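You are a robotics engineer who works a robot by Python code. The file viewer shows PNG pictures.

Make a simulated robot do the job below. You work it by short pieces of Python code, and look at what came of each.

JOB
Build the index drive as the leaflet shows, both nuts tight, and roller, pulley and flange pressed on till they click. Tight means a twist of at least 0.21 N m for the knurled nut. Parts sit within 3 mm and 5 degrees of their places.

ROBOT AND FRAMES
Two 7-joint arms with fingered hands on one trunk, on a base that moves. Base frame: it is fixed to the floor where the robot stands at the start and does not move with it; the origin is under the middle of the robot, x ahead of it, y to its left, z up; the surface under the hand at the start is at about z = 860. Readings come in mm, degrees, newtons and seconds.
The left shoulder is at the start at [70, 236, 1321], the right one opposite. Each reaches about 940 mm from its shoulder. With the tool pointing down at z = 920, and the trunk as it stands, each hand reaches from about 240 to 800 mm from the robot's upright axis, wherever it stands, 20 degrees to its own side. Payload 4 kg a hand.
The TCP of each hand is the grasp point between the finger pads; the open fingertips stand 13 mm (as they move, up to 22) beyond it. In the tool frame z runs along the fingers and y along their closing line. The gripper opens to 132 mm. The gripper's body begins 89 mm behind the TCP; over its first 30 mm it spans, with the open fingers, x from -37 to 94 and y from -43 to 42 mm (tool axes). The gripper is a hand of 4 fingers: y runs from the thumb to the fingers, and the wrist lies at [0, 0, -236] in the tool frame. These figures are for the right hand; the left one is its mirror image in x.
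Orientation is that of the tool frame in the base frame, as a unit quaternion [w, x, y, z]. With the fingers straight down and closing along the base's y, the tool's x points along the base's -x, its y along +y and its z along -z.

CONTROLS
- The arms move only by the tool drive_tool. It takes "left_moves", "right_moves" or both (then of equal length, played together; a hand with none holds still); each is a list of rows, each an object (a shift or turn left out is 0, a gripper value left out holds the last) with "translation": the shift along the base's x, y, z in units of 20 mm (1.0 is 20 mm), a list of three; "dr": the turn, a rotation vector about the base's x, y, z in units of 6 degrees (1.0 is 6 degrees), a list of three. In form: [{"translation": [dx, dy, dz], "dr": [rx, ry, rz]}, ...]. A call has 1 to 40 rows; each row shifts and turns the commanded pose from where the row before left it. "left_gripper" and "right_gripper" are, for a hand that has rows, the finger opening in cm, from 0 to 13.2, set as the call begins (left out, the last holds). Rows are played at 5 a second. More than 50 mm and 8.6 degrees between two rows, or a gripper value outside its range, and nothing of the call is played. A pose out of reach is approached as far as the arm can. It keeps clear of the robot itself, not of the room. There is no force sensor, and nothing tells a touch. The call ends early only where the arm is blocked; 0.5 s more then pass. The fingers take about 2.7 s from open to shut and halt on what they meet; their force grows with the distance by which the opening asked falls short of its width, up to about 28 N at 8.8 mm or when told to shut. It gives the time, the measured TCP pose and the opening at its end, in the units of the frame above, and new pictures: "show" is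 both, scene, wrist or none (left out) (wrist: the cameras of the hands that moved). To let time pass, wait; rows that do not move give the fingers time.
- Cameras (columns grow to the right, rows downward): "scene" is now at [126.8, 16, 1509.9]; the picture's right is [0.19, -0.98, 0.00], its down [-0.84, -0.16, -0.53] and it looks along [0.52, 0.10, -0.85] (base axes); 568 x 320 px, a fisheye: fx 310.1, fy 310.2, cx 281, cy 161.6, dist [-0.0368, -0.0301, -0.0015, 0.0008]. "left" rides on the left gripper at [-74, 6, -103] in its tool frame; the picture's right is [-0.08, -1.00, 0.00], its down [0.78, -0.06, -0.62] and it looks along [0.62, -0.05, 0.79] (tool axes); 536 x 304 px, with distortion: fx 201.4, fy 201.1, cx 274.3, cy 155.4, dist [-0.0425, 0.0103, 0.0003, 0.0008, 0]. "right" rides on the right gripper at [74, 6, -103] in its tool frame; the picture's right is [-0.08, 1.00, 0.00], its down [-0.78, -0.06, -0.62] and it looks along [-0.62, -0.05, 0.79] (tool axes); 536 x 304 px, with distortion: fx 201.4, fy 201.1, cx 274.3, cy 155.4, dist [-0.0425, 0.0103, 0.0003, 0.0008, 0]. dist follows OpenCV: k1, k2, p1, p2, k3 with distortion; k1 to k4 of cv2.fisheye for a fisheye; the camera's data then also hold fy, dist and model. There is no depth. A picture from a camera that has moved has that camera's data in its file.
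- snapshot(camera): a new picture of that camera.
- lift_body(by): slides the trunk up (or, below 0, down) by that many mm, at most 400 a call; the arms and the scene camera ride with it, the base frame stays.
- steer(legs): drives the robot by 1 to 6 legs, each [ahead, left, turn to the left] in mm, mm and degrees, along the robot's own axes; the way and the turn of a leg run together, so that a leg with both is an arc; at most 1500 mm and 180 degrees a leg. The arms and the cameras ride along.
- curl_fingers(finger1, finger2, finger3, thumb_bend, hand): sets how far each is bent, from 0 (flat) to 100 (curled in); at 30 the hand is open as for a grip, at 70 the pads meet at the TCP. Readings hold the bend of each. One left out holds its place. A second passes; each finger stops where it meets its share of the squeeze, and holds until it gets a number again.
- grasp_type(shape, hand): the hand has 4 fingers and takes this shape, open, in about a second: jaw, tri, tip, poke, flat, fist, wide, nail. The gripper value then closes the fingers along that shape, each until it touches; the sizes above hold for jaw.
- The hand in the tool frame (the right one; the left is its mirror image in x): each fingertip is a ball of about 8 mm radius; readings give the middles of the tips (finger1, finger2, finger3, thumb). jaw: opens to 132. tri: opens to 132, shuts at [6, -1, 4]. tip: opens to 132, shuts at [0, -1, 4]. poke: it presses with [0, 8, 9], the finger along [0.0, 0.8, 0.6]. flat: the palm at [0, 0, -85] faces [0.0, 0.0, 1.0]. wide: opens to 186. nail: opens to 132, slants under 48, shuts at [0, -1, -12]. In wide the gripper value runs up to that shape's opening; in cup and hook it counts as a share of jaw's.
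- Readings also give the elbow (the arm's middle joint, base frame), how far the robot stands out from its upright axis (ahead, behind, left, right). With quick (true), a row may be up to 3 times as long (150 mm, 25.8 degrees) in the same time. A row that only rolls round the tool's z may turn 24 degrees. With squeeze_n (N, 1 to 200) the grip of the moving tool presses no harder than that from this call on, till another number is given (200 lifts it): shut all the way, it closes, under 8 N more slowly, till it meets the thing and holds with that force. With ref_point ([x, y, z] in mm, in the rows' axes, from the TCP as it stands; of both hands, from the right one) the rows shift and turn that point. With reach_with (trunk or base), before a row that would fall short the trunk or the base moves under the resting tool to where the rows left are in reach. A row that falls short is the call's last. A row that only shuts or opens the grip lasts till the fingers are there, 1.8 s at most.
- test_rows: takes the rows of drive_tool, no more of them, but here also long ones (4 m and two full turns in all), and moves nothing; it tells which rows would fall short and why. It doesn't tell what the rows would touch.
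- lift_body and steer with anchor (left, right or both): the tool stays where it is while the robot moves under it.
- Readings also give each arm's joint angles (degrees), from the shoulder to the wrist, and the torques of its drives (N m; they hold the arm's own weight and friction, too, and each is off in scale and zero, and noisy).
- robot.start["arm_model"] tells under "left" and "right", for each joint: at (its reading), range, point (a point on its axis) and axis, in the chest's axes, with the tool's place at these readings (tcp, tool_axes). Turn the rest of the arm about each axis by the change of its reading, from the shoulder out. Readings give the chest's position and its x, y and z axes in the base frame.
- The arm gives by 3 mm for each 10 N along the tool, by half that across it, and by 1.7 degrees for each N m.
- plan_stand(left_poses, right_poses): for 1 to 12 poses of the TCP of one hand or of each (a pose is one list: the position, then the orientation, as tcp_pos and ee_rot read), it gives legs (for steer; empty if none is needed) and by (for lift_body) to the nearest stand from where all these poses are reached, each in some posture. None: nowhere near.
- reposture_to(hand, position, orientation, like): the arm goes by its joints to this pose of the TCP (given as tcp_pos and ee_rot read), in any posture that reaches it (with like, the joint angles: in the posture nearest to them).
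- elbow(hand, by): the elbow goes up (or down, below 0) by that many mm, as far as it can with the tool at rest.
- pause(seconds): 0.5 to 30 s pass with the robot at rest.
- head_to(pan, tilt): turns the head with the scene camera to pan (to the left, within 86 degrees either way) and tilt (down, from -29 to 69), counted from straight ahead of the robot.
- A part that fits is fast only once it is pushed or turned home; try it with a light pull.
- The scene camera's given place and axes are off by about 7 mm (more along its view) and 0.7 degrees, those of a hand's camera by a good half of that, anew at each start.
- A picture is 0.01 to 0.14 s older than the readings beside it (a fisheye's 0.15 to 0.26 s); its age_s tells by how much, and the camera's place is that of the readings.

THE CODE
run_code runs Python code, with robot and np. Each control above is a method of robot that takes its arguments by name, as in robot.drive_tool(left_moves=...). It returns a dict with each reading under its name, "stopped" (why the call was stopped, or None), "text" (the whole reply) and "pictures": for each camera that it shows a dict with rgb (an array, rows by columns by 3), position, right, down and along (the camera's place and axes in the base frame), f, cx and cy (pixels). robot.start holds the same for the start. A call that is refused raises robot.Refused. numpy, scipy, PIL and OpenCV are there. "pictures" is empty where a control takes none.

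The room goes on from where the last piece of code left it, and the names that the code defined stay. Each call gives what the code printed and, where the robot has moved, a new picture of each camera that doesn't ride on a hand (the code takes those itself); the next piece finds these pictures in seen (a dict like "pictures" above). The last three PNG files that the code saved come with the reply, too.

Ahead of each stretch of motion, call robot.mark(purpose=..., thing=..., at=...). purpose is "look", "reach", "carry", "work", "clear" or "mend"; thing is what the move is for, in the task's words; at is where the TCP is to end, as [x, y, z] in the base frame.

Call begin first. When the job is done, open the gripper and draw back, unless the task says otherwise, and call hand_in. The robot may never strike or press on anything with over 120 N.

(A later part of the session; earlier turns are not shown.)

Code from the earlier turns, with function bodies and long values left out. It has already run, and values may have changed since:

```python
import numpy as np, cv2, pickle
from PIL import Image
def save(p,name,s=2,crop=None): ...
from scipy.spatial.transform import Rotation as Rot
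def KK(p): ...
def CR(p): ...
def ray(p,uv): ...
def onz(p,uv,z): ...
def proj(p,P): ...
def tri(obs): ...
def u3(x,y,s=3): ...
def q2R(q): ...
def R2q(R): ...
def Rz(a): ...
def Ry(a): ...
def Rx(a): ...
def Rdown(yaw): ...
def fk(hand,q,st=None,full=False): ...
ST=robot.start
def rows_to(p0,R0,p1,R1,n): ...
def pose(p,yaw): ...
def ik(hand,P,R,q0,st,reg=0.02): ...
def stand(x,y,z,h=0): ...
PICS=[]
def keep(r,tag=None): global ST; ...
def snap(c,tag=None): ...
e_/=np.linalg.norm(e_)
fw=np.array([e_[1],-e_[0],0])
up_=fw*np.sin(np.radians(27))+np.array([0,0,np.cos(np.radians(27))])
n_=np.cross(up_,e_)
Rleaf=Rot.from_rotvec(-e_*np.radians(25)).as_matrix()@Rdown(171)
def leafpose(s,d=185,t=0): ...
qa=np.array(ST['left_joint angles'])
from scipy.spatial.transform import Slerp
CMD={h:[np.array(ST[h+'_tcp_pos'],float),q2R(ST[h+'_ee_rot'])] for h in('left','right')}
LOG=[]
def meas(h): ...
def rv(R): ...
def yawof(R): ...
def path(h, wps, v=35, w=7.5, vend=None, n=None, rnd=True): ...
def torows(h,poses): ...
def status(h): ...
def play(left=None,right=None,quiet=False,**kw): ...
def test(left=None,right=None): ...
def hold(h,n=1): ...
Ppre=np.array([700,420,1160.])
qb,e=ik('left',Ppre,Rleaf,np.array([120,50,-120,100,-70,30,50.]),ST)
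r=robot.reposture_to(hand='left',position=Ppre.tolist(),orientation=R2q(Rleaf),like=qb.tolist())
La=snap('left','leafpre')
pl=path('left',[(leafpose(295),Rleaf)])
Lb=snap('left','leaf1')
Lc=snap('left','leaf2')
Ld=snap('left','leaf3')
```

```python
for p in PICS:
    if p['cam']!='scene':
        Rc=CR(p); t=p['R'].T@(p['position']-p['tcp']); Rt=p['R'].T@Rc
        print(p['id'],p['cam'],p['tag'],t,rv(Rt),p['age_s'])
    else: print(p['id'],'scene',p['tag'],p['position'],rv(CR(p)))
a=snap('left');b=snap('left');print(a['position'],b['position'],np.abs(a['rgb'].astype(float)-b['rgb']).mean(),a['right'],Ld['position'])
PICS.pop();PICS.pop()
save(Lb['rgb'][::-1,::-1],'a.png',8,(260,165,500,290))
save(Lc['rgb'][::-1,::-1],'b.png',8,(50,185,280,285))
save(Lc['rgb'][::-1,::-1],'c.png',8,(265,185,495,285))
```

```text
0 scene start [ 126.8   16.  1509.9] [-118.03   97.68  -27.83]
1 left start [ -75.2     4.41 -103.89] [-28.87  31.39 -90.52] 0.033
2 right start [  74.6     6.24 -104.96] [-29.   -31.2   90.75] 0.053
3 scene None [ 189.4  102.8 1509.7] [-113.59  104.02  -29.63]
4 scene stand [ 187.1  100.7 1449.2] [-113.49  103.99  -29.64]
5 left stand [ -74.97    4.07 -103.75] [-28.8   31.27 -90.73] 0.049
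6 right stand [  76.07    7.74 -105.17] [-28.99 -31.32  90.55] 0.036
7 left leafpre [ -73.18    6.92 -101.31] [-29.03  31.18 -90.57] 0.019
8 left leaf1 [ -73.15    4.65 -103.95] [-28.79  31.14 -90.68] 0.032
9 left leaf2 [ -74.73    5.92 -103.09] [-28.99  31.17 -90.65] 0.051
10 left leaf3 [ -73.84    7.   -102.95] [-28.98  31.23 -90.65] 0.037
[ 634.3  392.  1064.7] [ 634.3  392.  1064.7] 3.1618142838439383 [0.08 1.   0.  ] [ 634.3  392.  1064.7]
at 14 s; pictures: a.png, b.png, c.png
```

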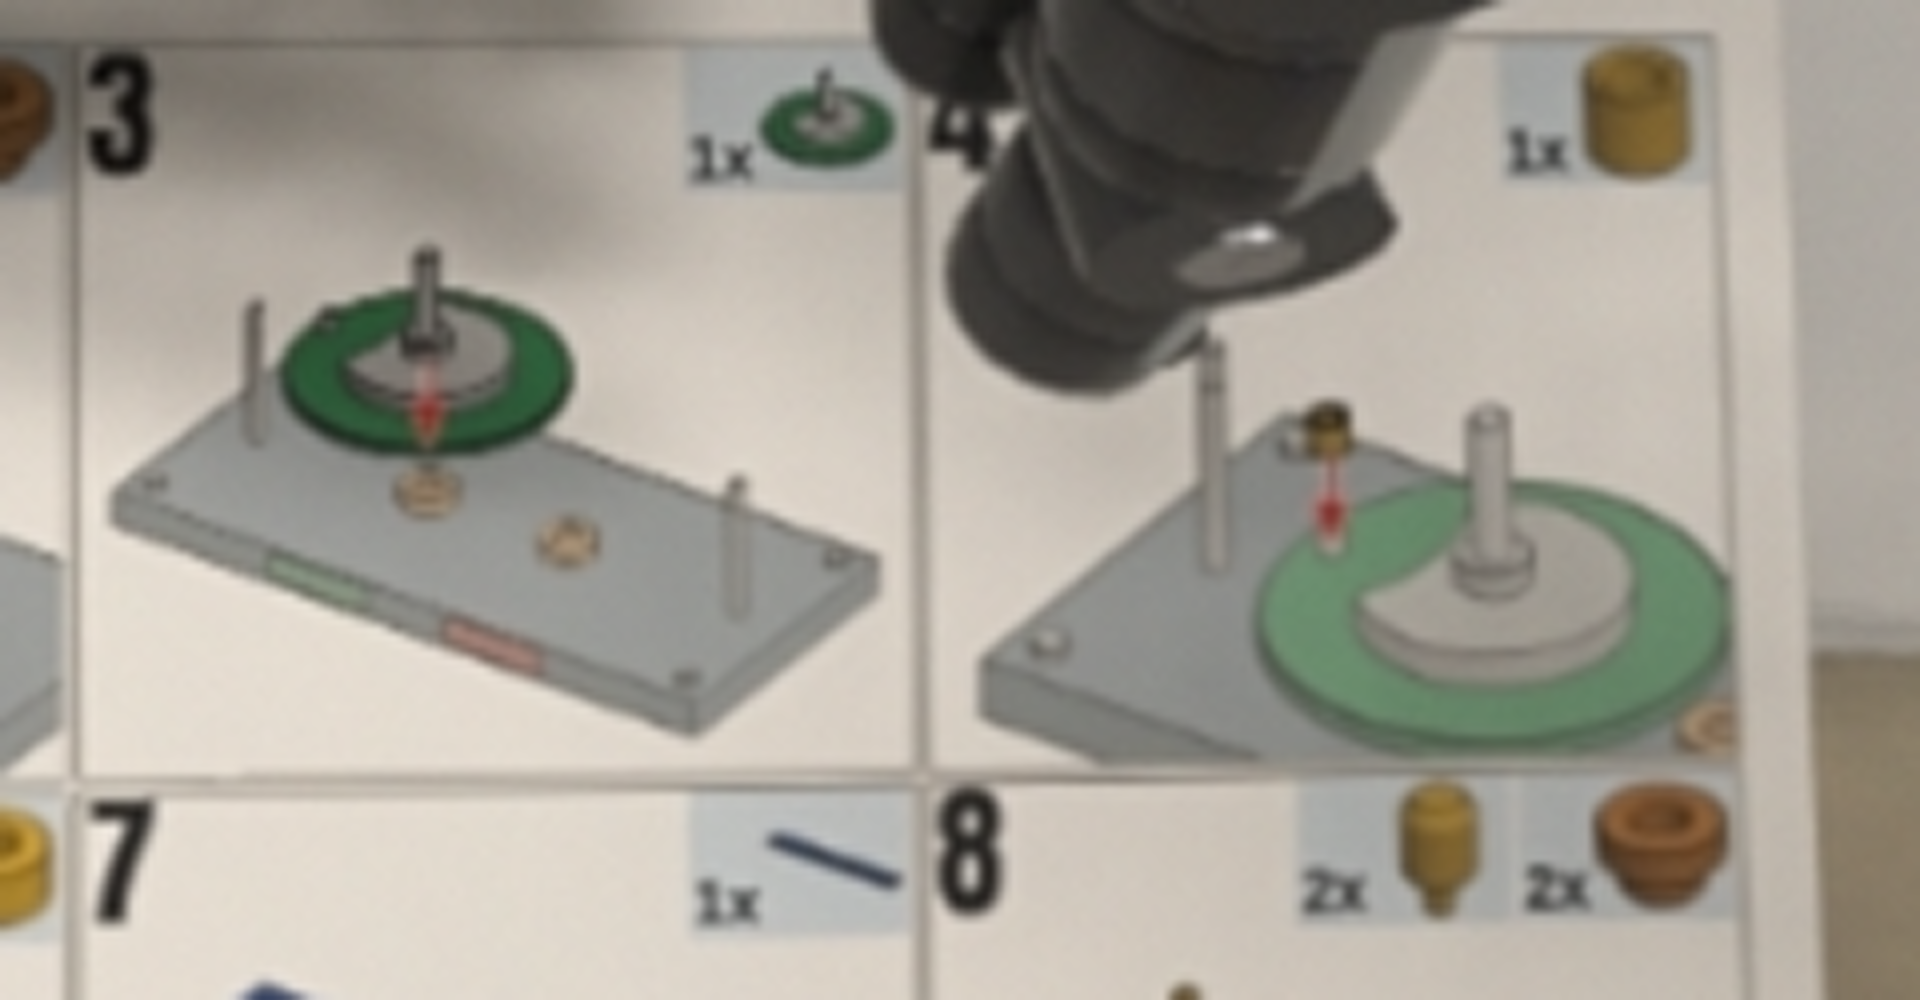

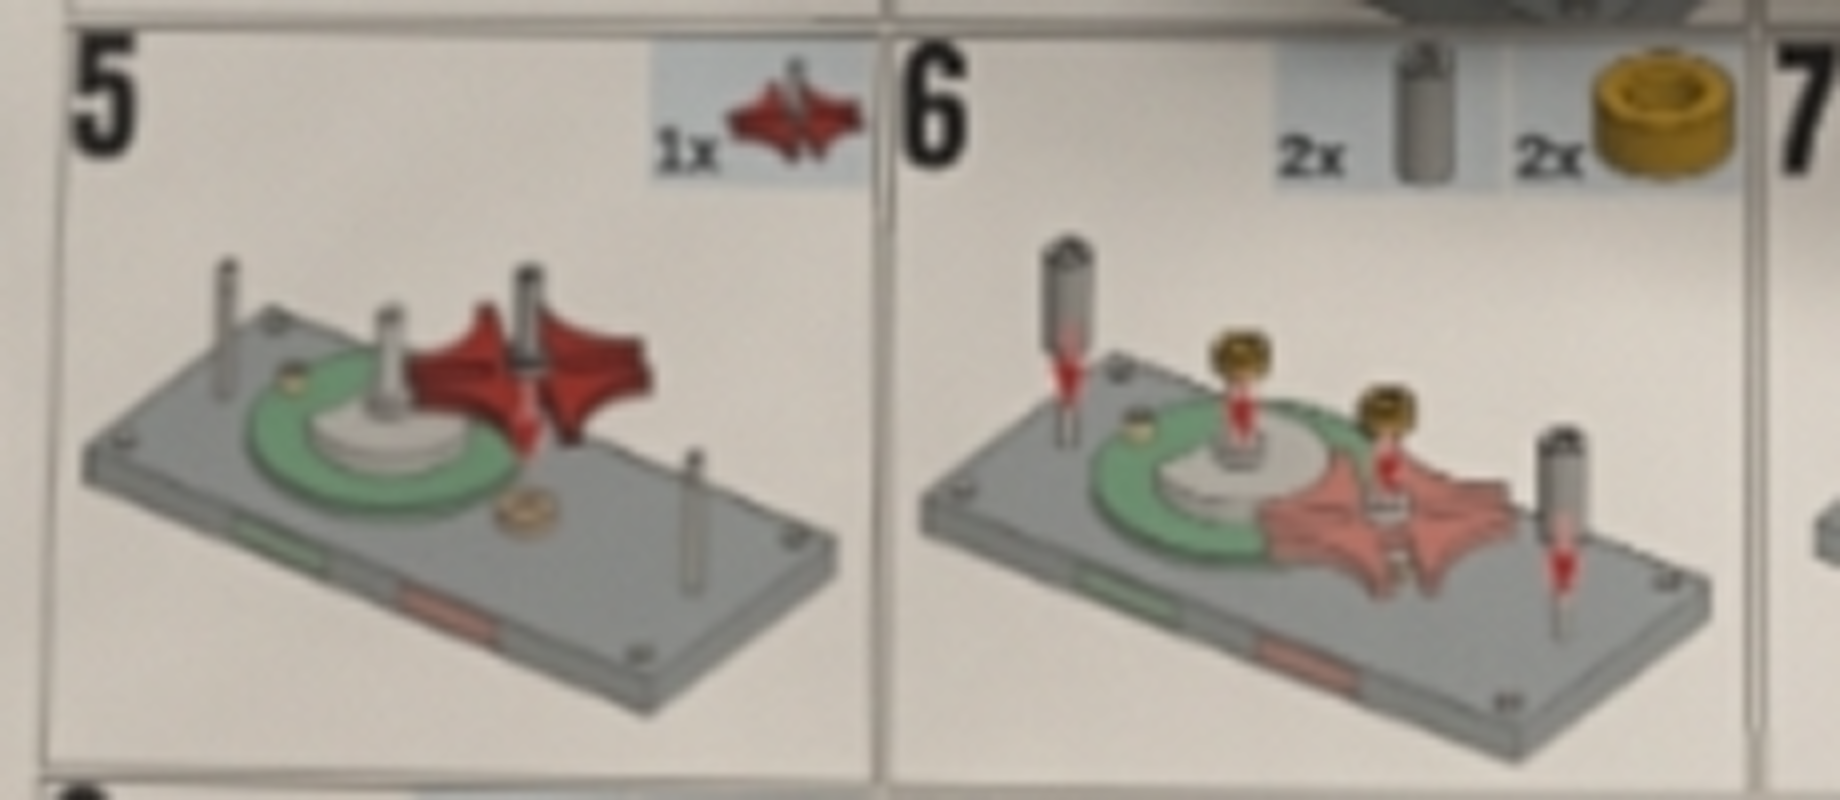

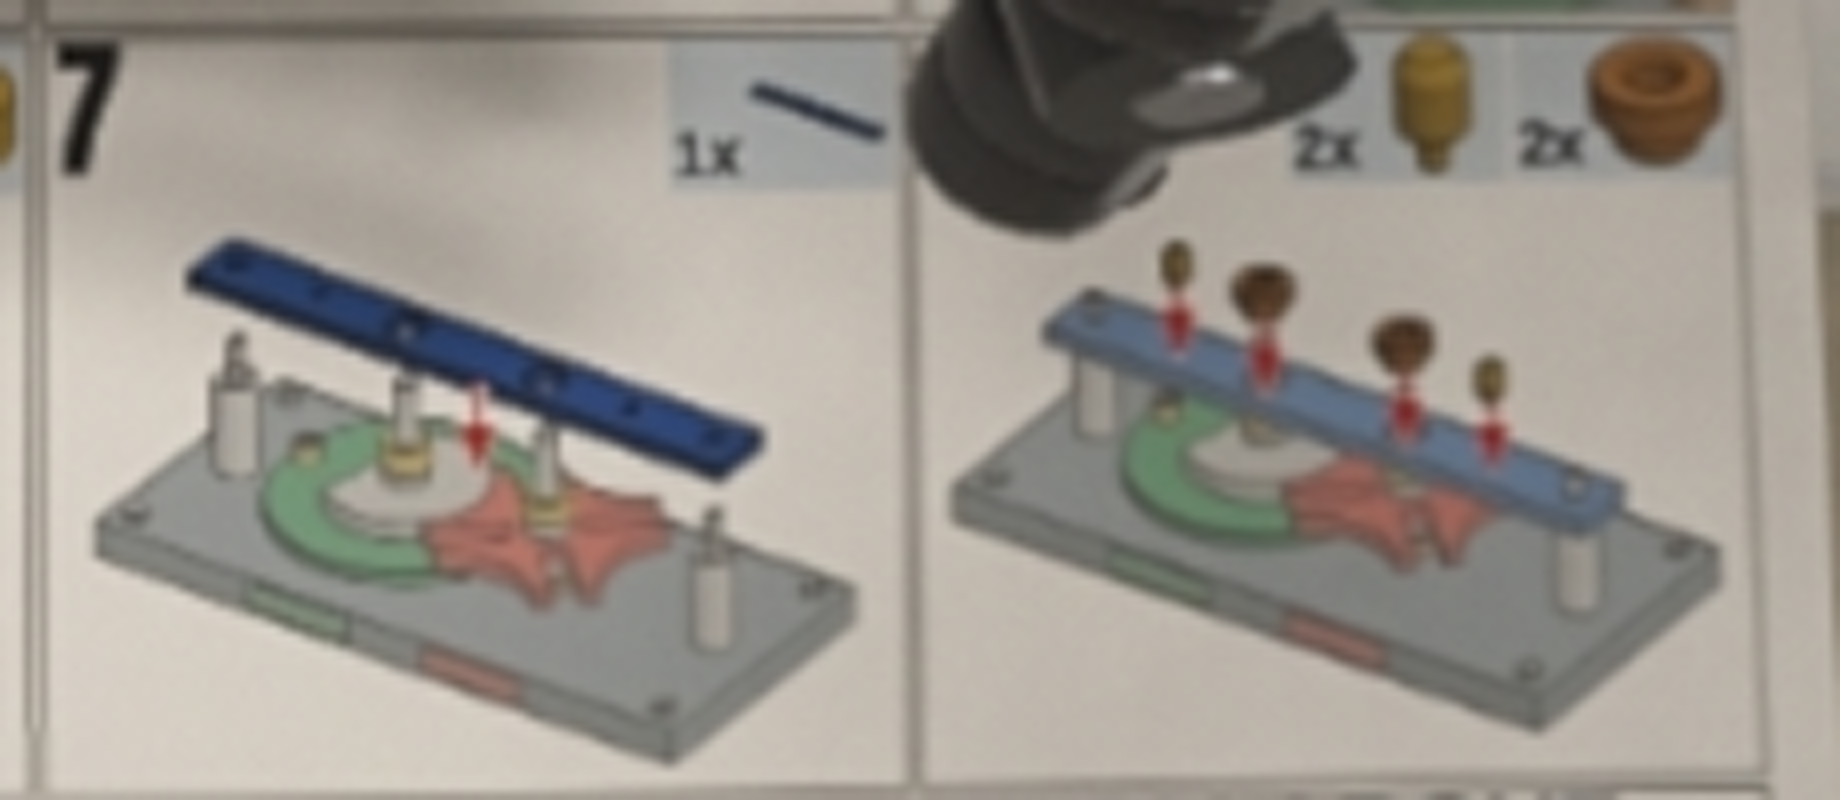

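```python
def snapn(c,tag=None,n=6):
    p=snap(c,tag); acc=p['rgb'].astype(np.float32)
    for i in range(n-1): acc+=robot.snapshot(camera=c)['pictures'][c]['rgb']
    p['rgb']=acc/n
    if c!='scene': p['cmd']=[CMD[c][0].copy(),CMD[c][1].copy()]; p['tips']=np.array(ST[c+'_fingertips']); p['q']=ST[c+'_joint angles']; p['grip']=ST[c+'_grip_width']
    return p
def sv(p,name,s=3,crop=None,flip=True):
    im=np.clip(p['rgb'] if isinstance(p,dict) else p,0,255)
    if crop: im=im[crop[1]:crop[3],crop[0]:crop[2]]
    im=cv2.resize(im.astype(np.float32),None,fx=s,fy=s,interpolation=cv2.INTER_CUBIC)
    Image.fromarray(np.clip(im,0,255).astype(np.uint8)).save(name)
R1=snapn('right','stand2')
robot.mark(purpose='reach',thing='first bush (left hand), crank wheel (right hand)',at=[424,404,930])
pl=path('left',[([600,470,1000],Rdown(174))])
pr=path('right',[([470,30,1060],Rdown(-6))],n=len(pl))
if test(pl,pr): play(pl,pr)
Le=snapn('left','tray1');Re=snapn('right','plate1')
sv(Le,'a.png');sv(Re,'b.png')
```

```text
every row is in reach
left t 16.3 meas [600.7 469.6 999.6] d [ 0.7 -0.4 -0.4] dR [ 0.11 -0.01 -0.19] yaw 173.8 grip 131.7 q [ 123.   62. -125.  100.  -82.   13.   34.] tq [12.76, -10.56, 11.81, -3.33, -0.05, -0.02, 0.15]
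right t 16.3 meas [ 467.7   30.3 1059.6] d [-2.3  0.3 -0.4] dR [-0.11  0.12  0.16] yaw -5.8 grip 132.2 q [ 123.   17. -105.  118.  -70.   25.  101.] tq [15.48, 2.36, 7.08, -4.12, 0.23, -0.35, 0.12]
at 16 s; pictures: scene, a.png, b.png
```

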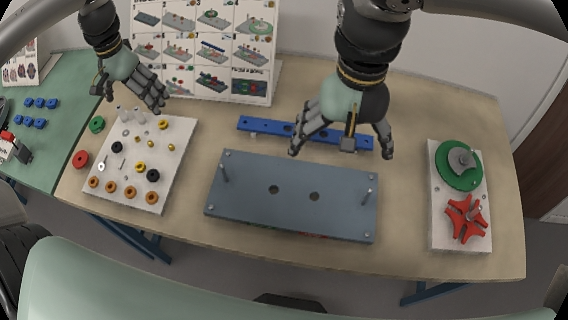

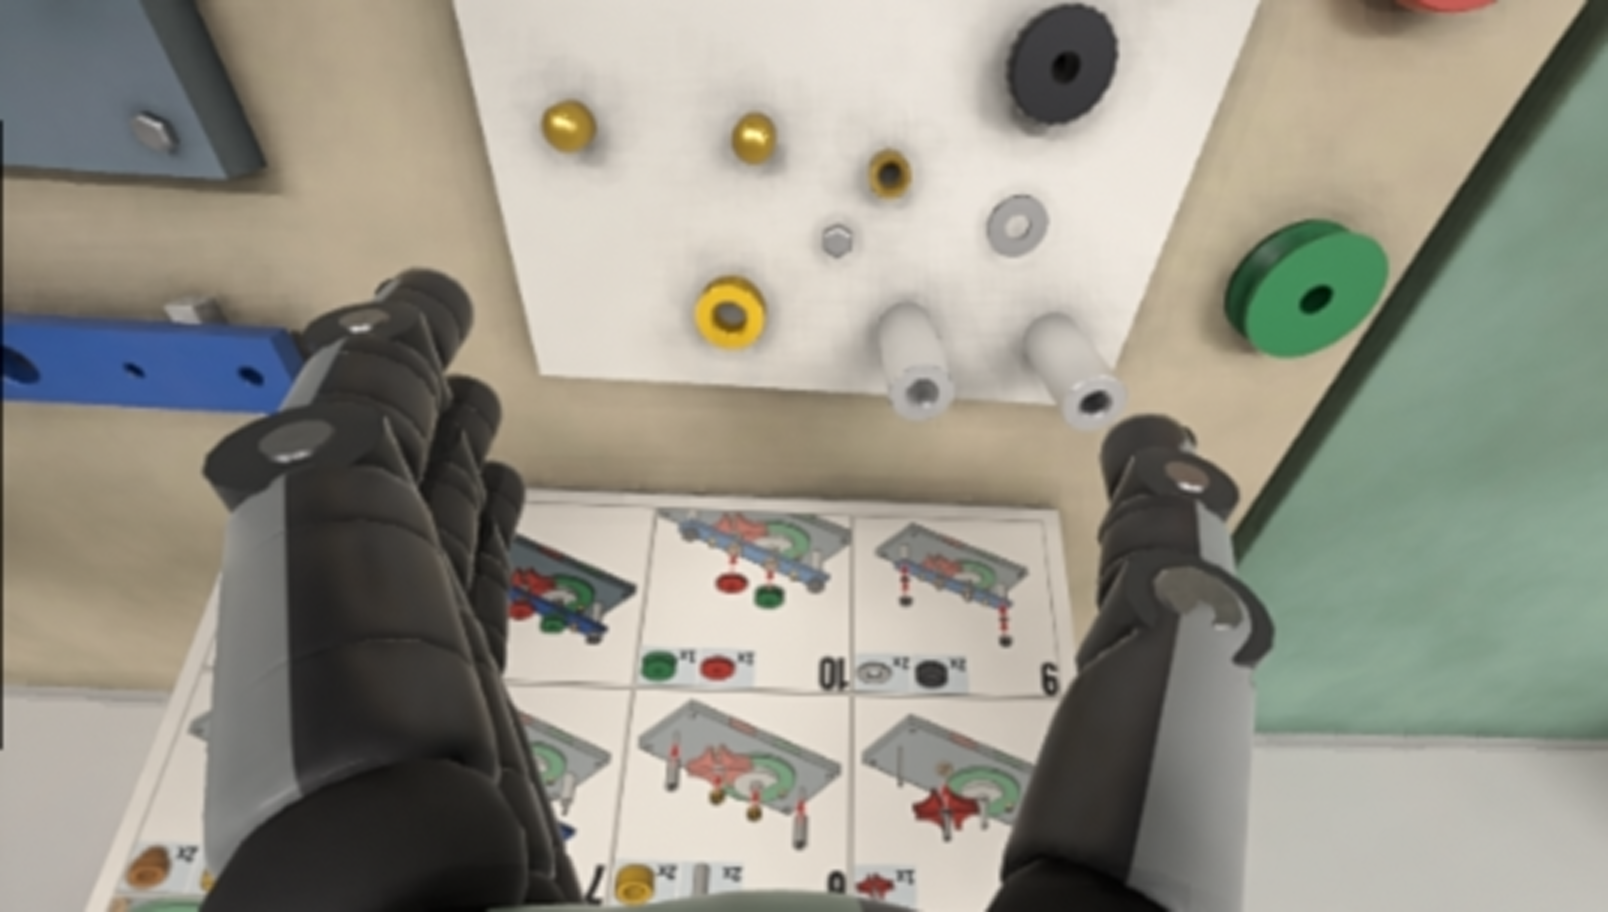

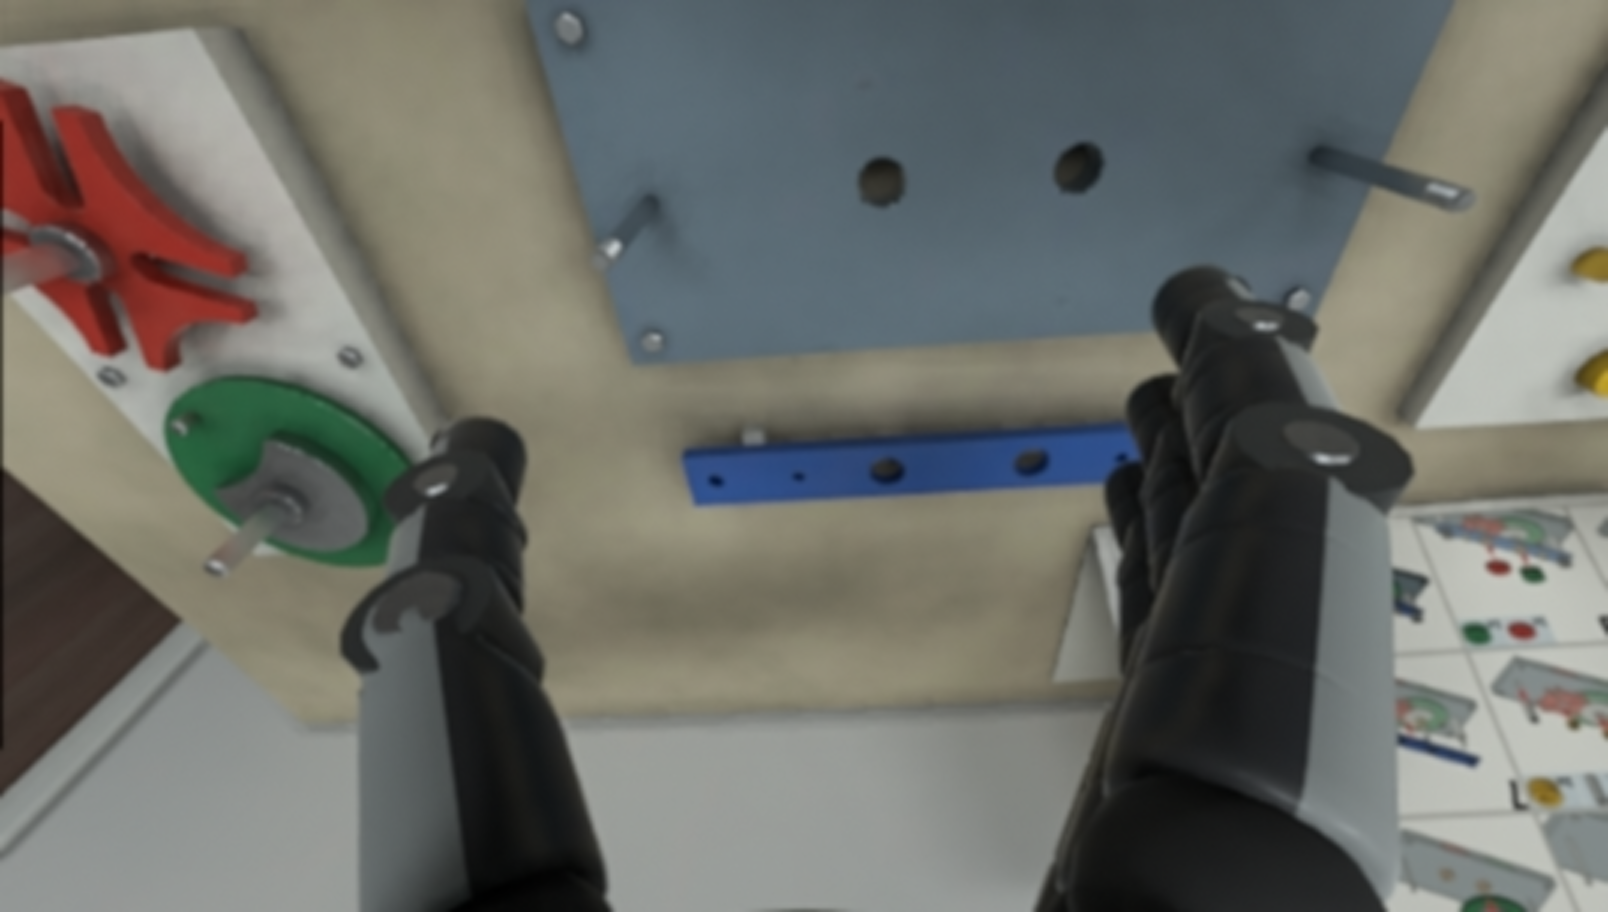

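```python
pl=path('left',[([505,440,965],Rdown(174))])
pr=path('right',[([440,-140,1050],Rdown(15))])
n=max(len(pl),len(pr))
pl=path('left',[([505,440,965],Rdown(174))],n=n)
pr=path('right',[([440,-140,1050],Rdown(15))],n=n)
if test(pl,pr): play(pl,pr,left_gripper=9.0)
Lf=snapn('left','tray2');Rf=snapn('right','plate2')
print(ST['left_fingertips'])
sv(Lf,'a.png');sv(Rf,'b.png')
```

```text
every row is in reach
left t 18.3 meas [504.2 439.3 964.3] d [-0.8 -0.7 -0.7] dR [ 0.11 -0.01 -0.07] yaw 173.9 grip 89.4 q [ 123.   73. -125.  123.  -82.    6.   47.] tq [10.24, -9.4, 10.77, -1.64, -0.17, 0.07, 0.1]
right t 18.3 meas [ 438.1 -141.1 1050.9] d [-1.9 -1.1  0.9] dR [0.21 0.14 0.06] yaw 15.1 grip 132.2 q [ 133.   44. -120.  133.  -71.   23.   64.] tq [12.19, -3.91, 6.62, -4.0, 0.16, -0.27, 0.13]
[[-24.0, 53.1, 5.8], [-0.1, 53.9, 5.6], [23.0, 52.5, 5.9], [-0.4, -55.2, 3.9]]
at 18 s; pictures: scene, a.png, b.png
```

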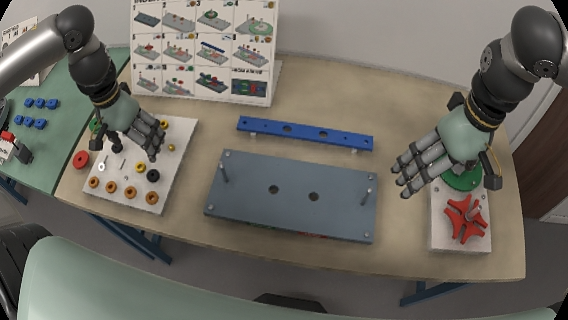

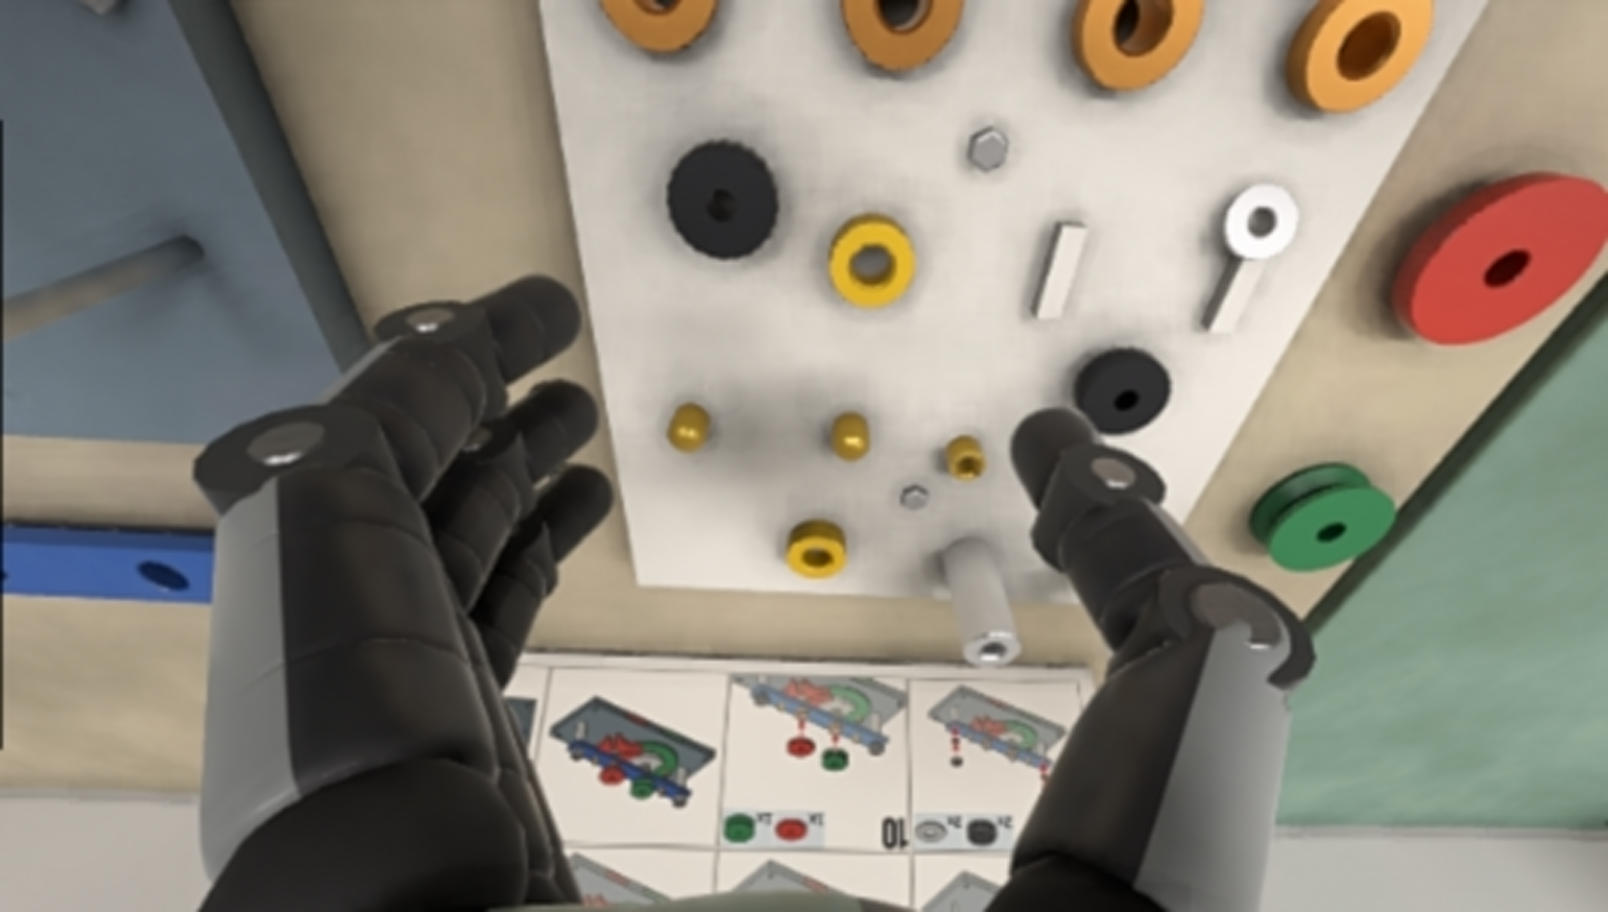

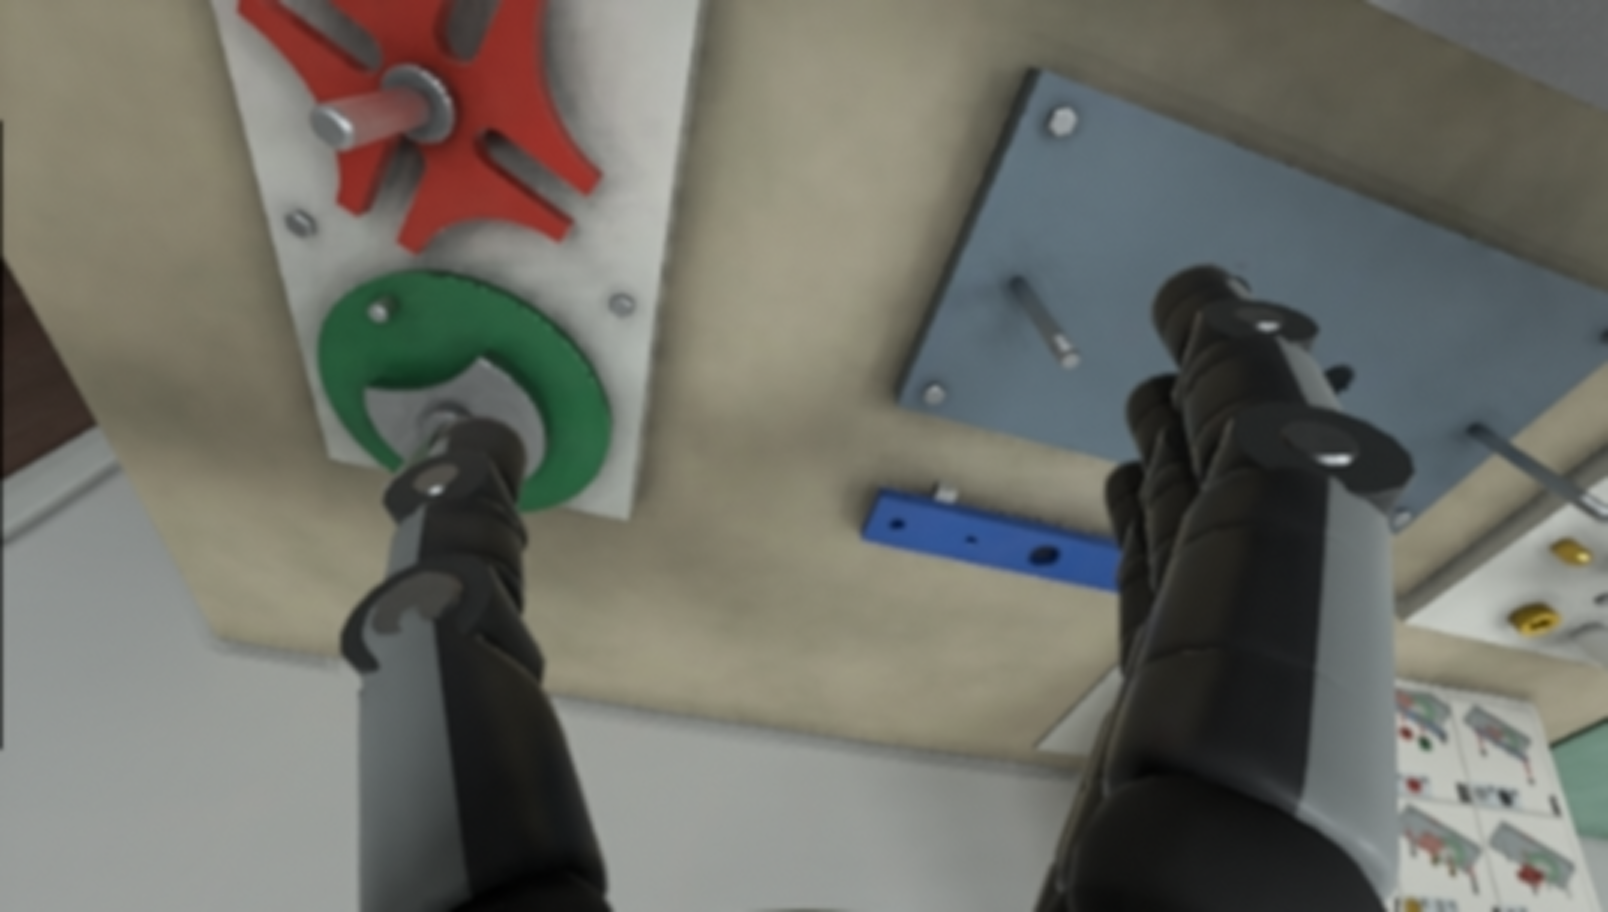

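```python
sv(Lf,'a.png',8,(300,20,500,160));sv(Le,'b.png',8,(230,0,410,150));sv(Lf,'c.png',8,(190,30,360,230))
```

```text
at 18 s; pictures: a.png, b.png, c.png
```

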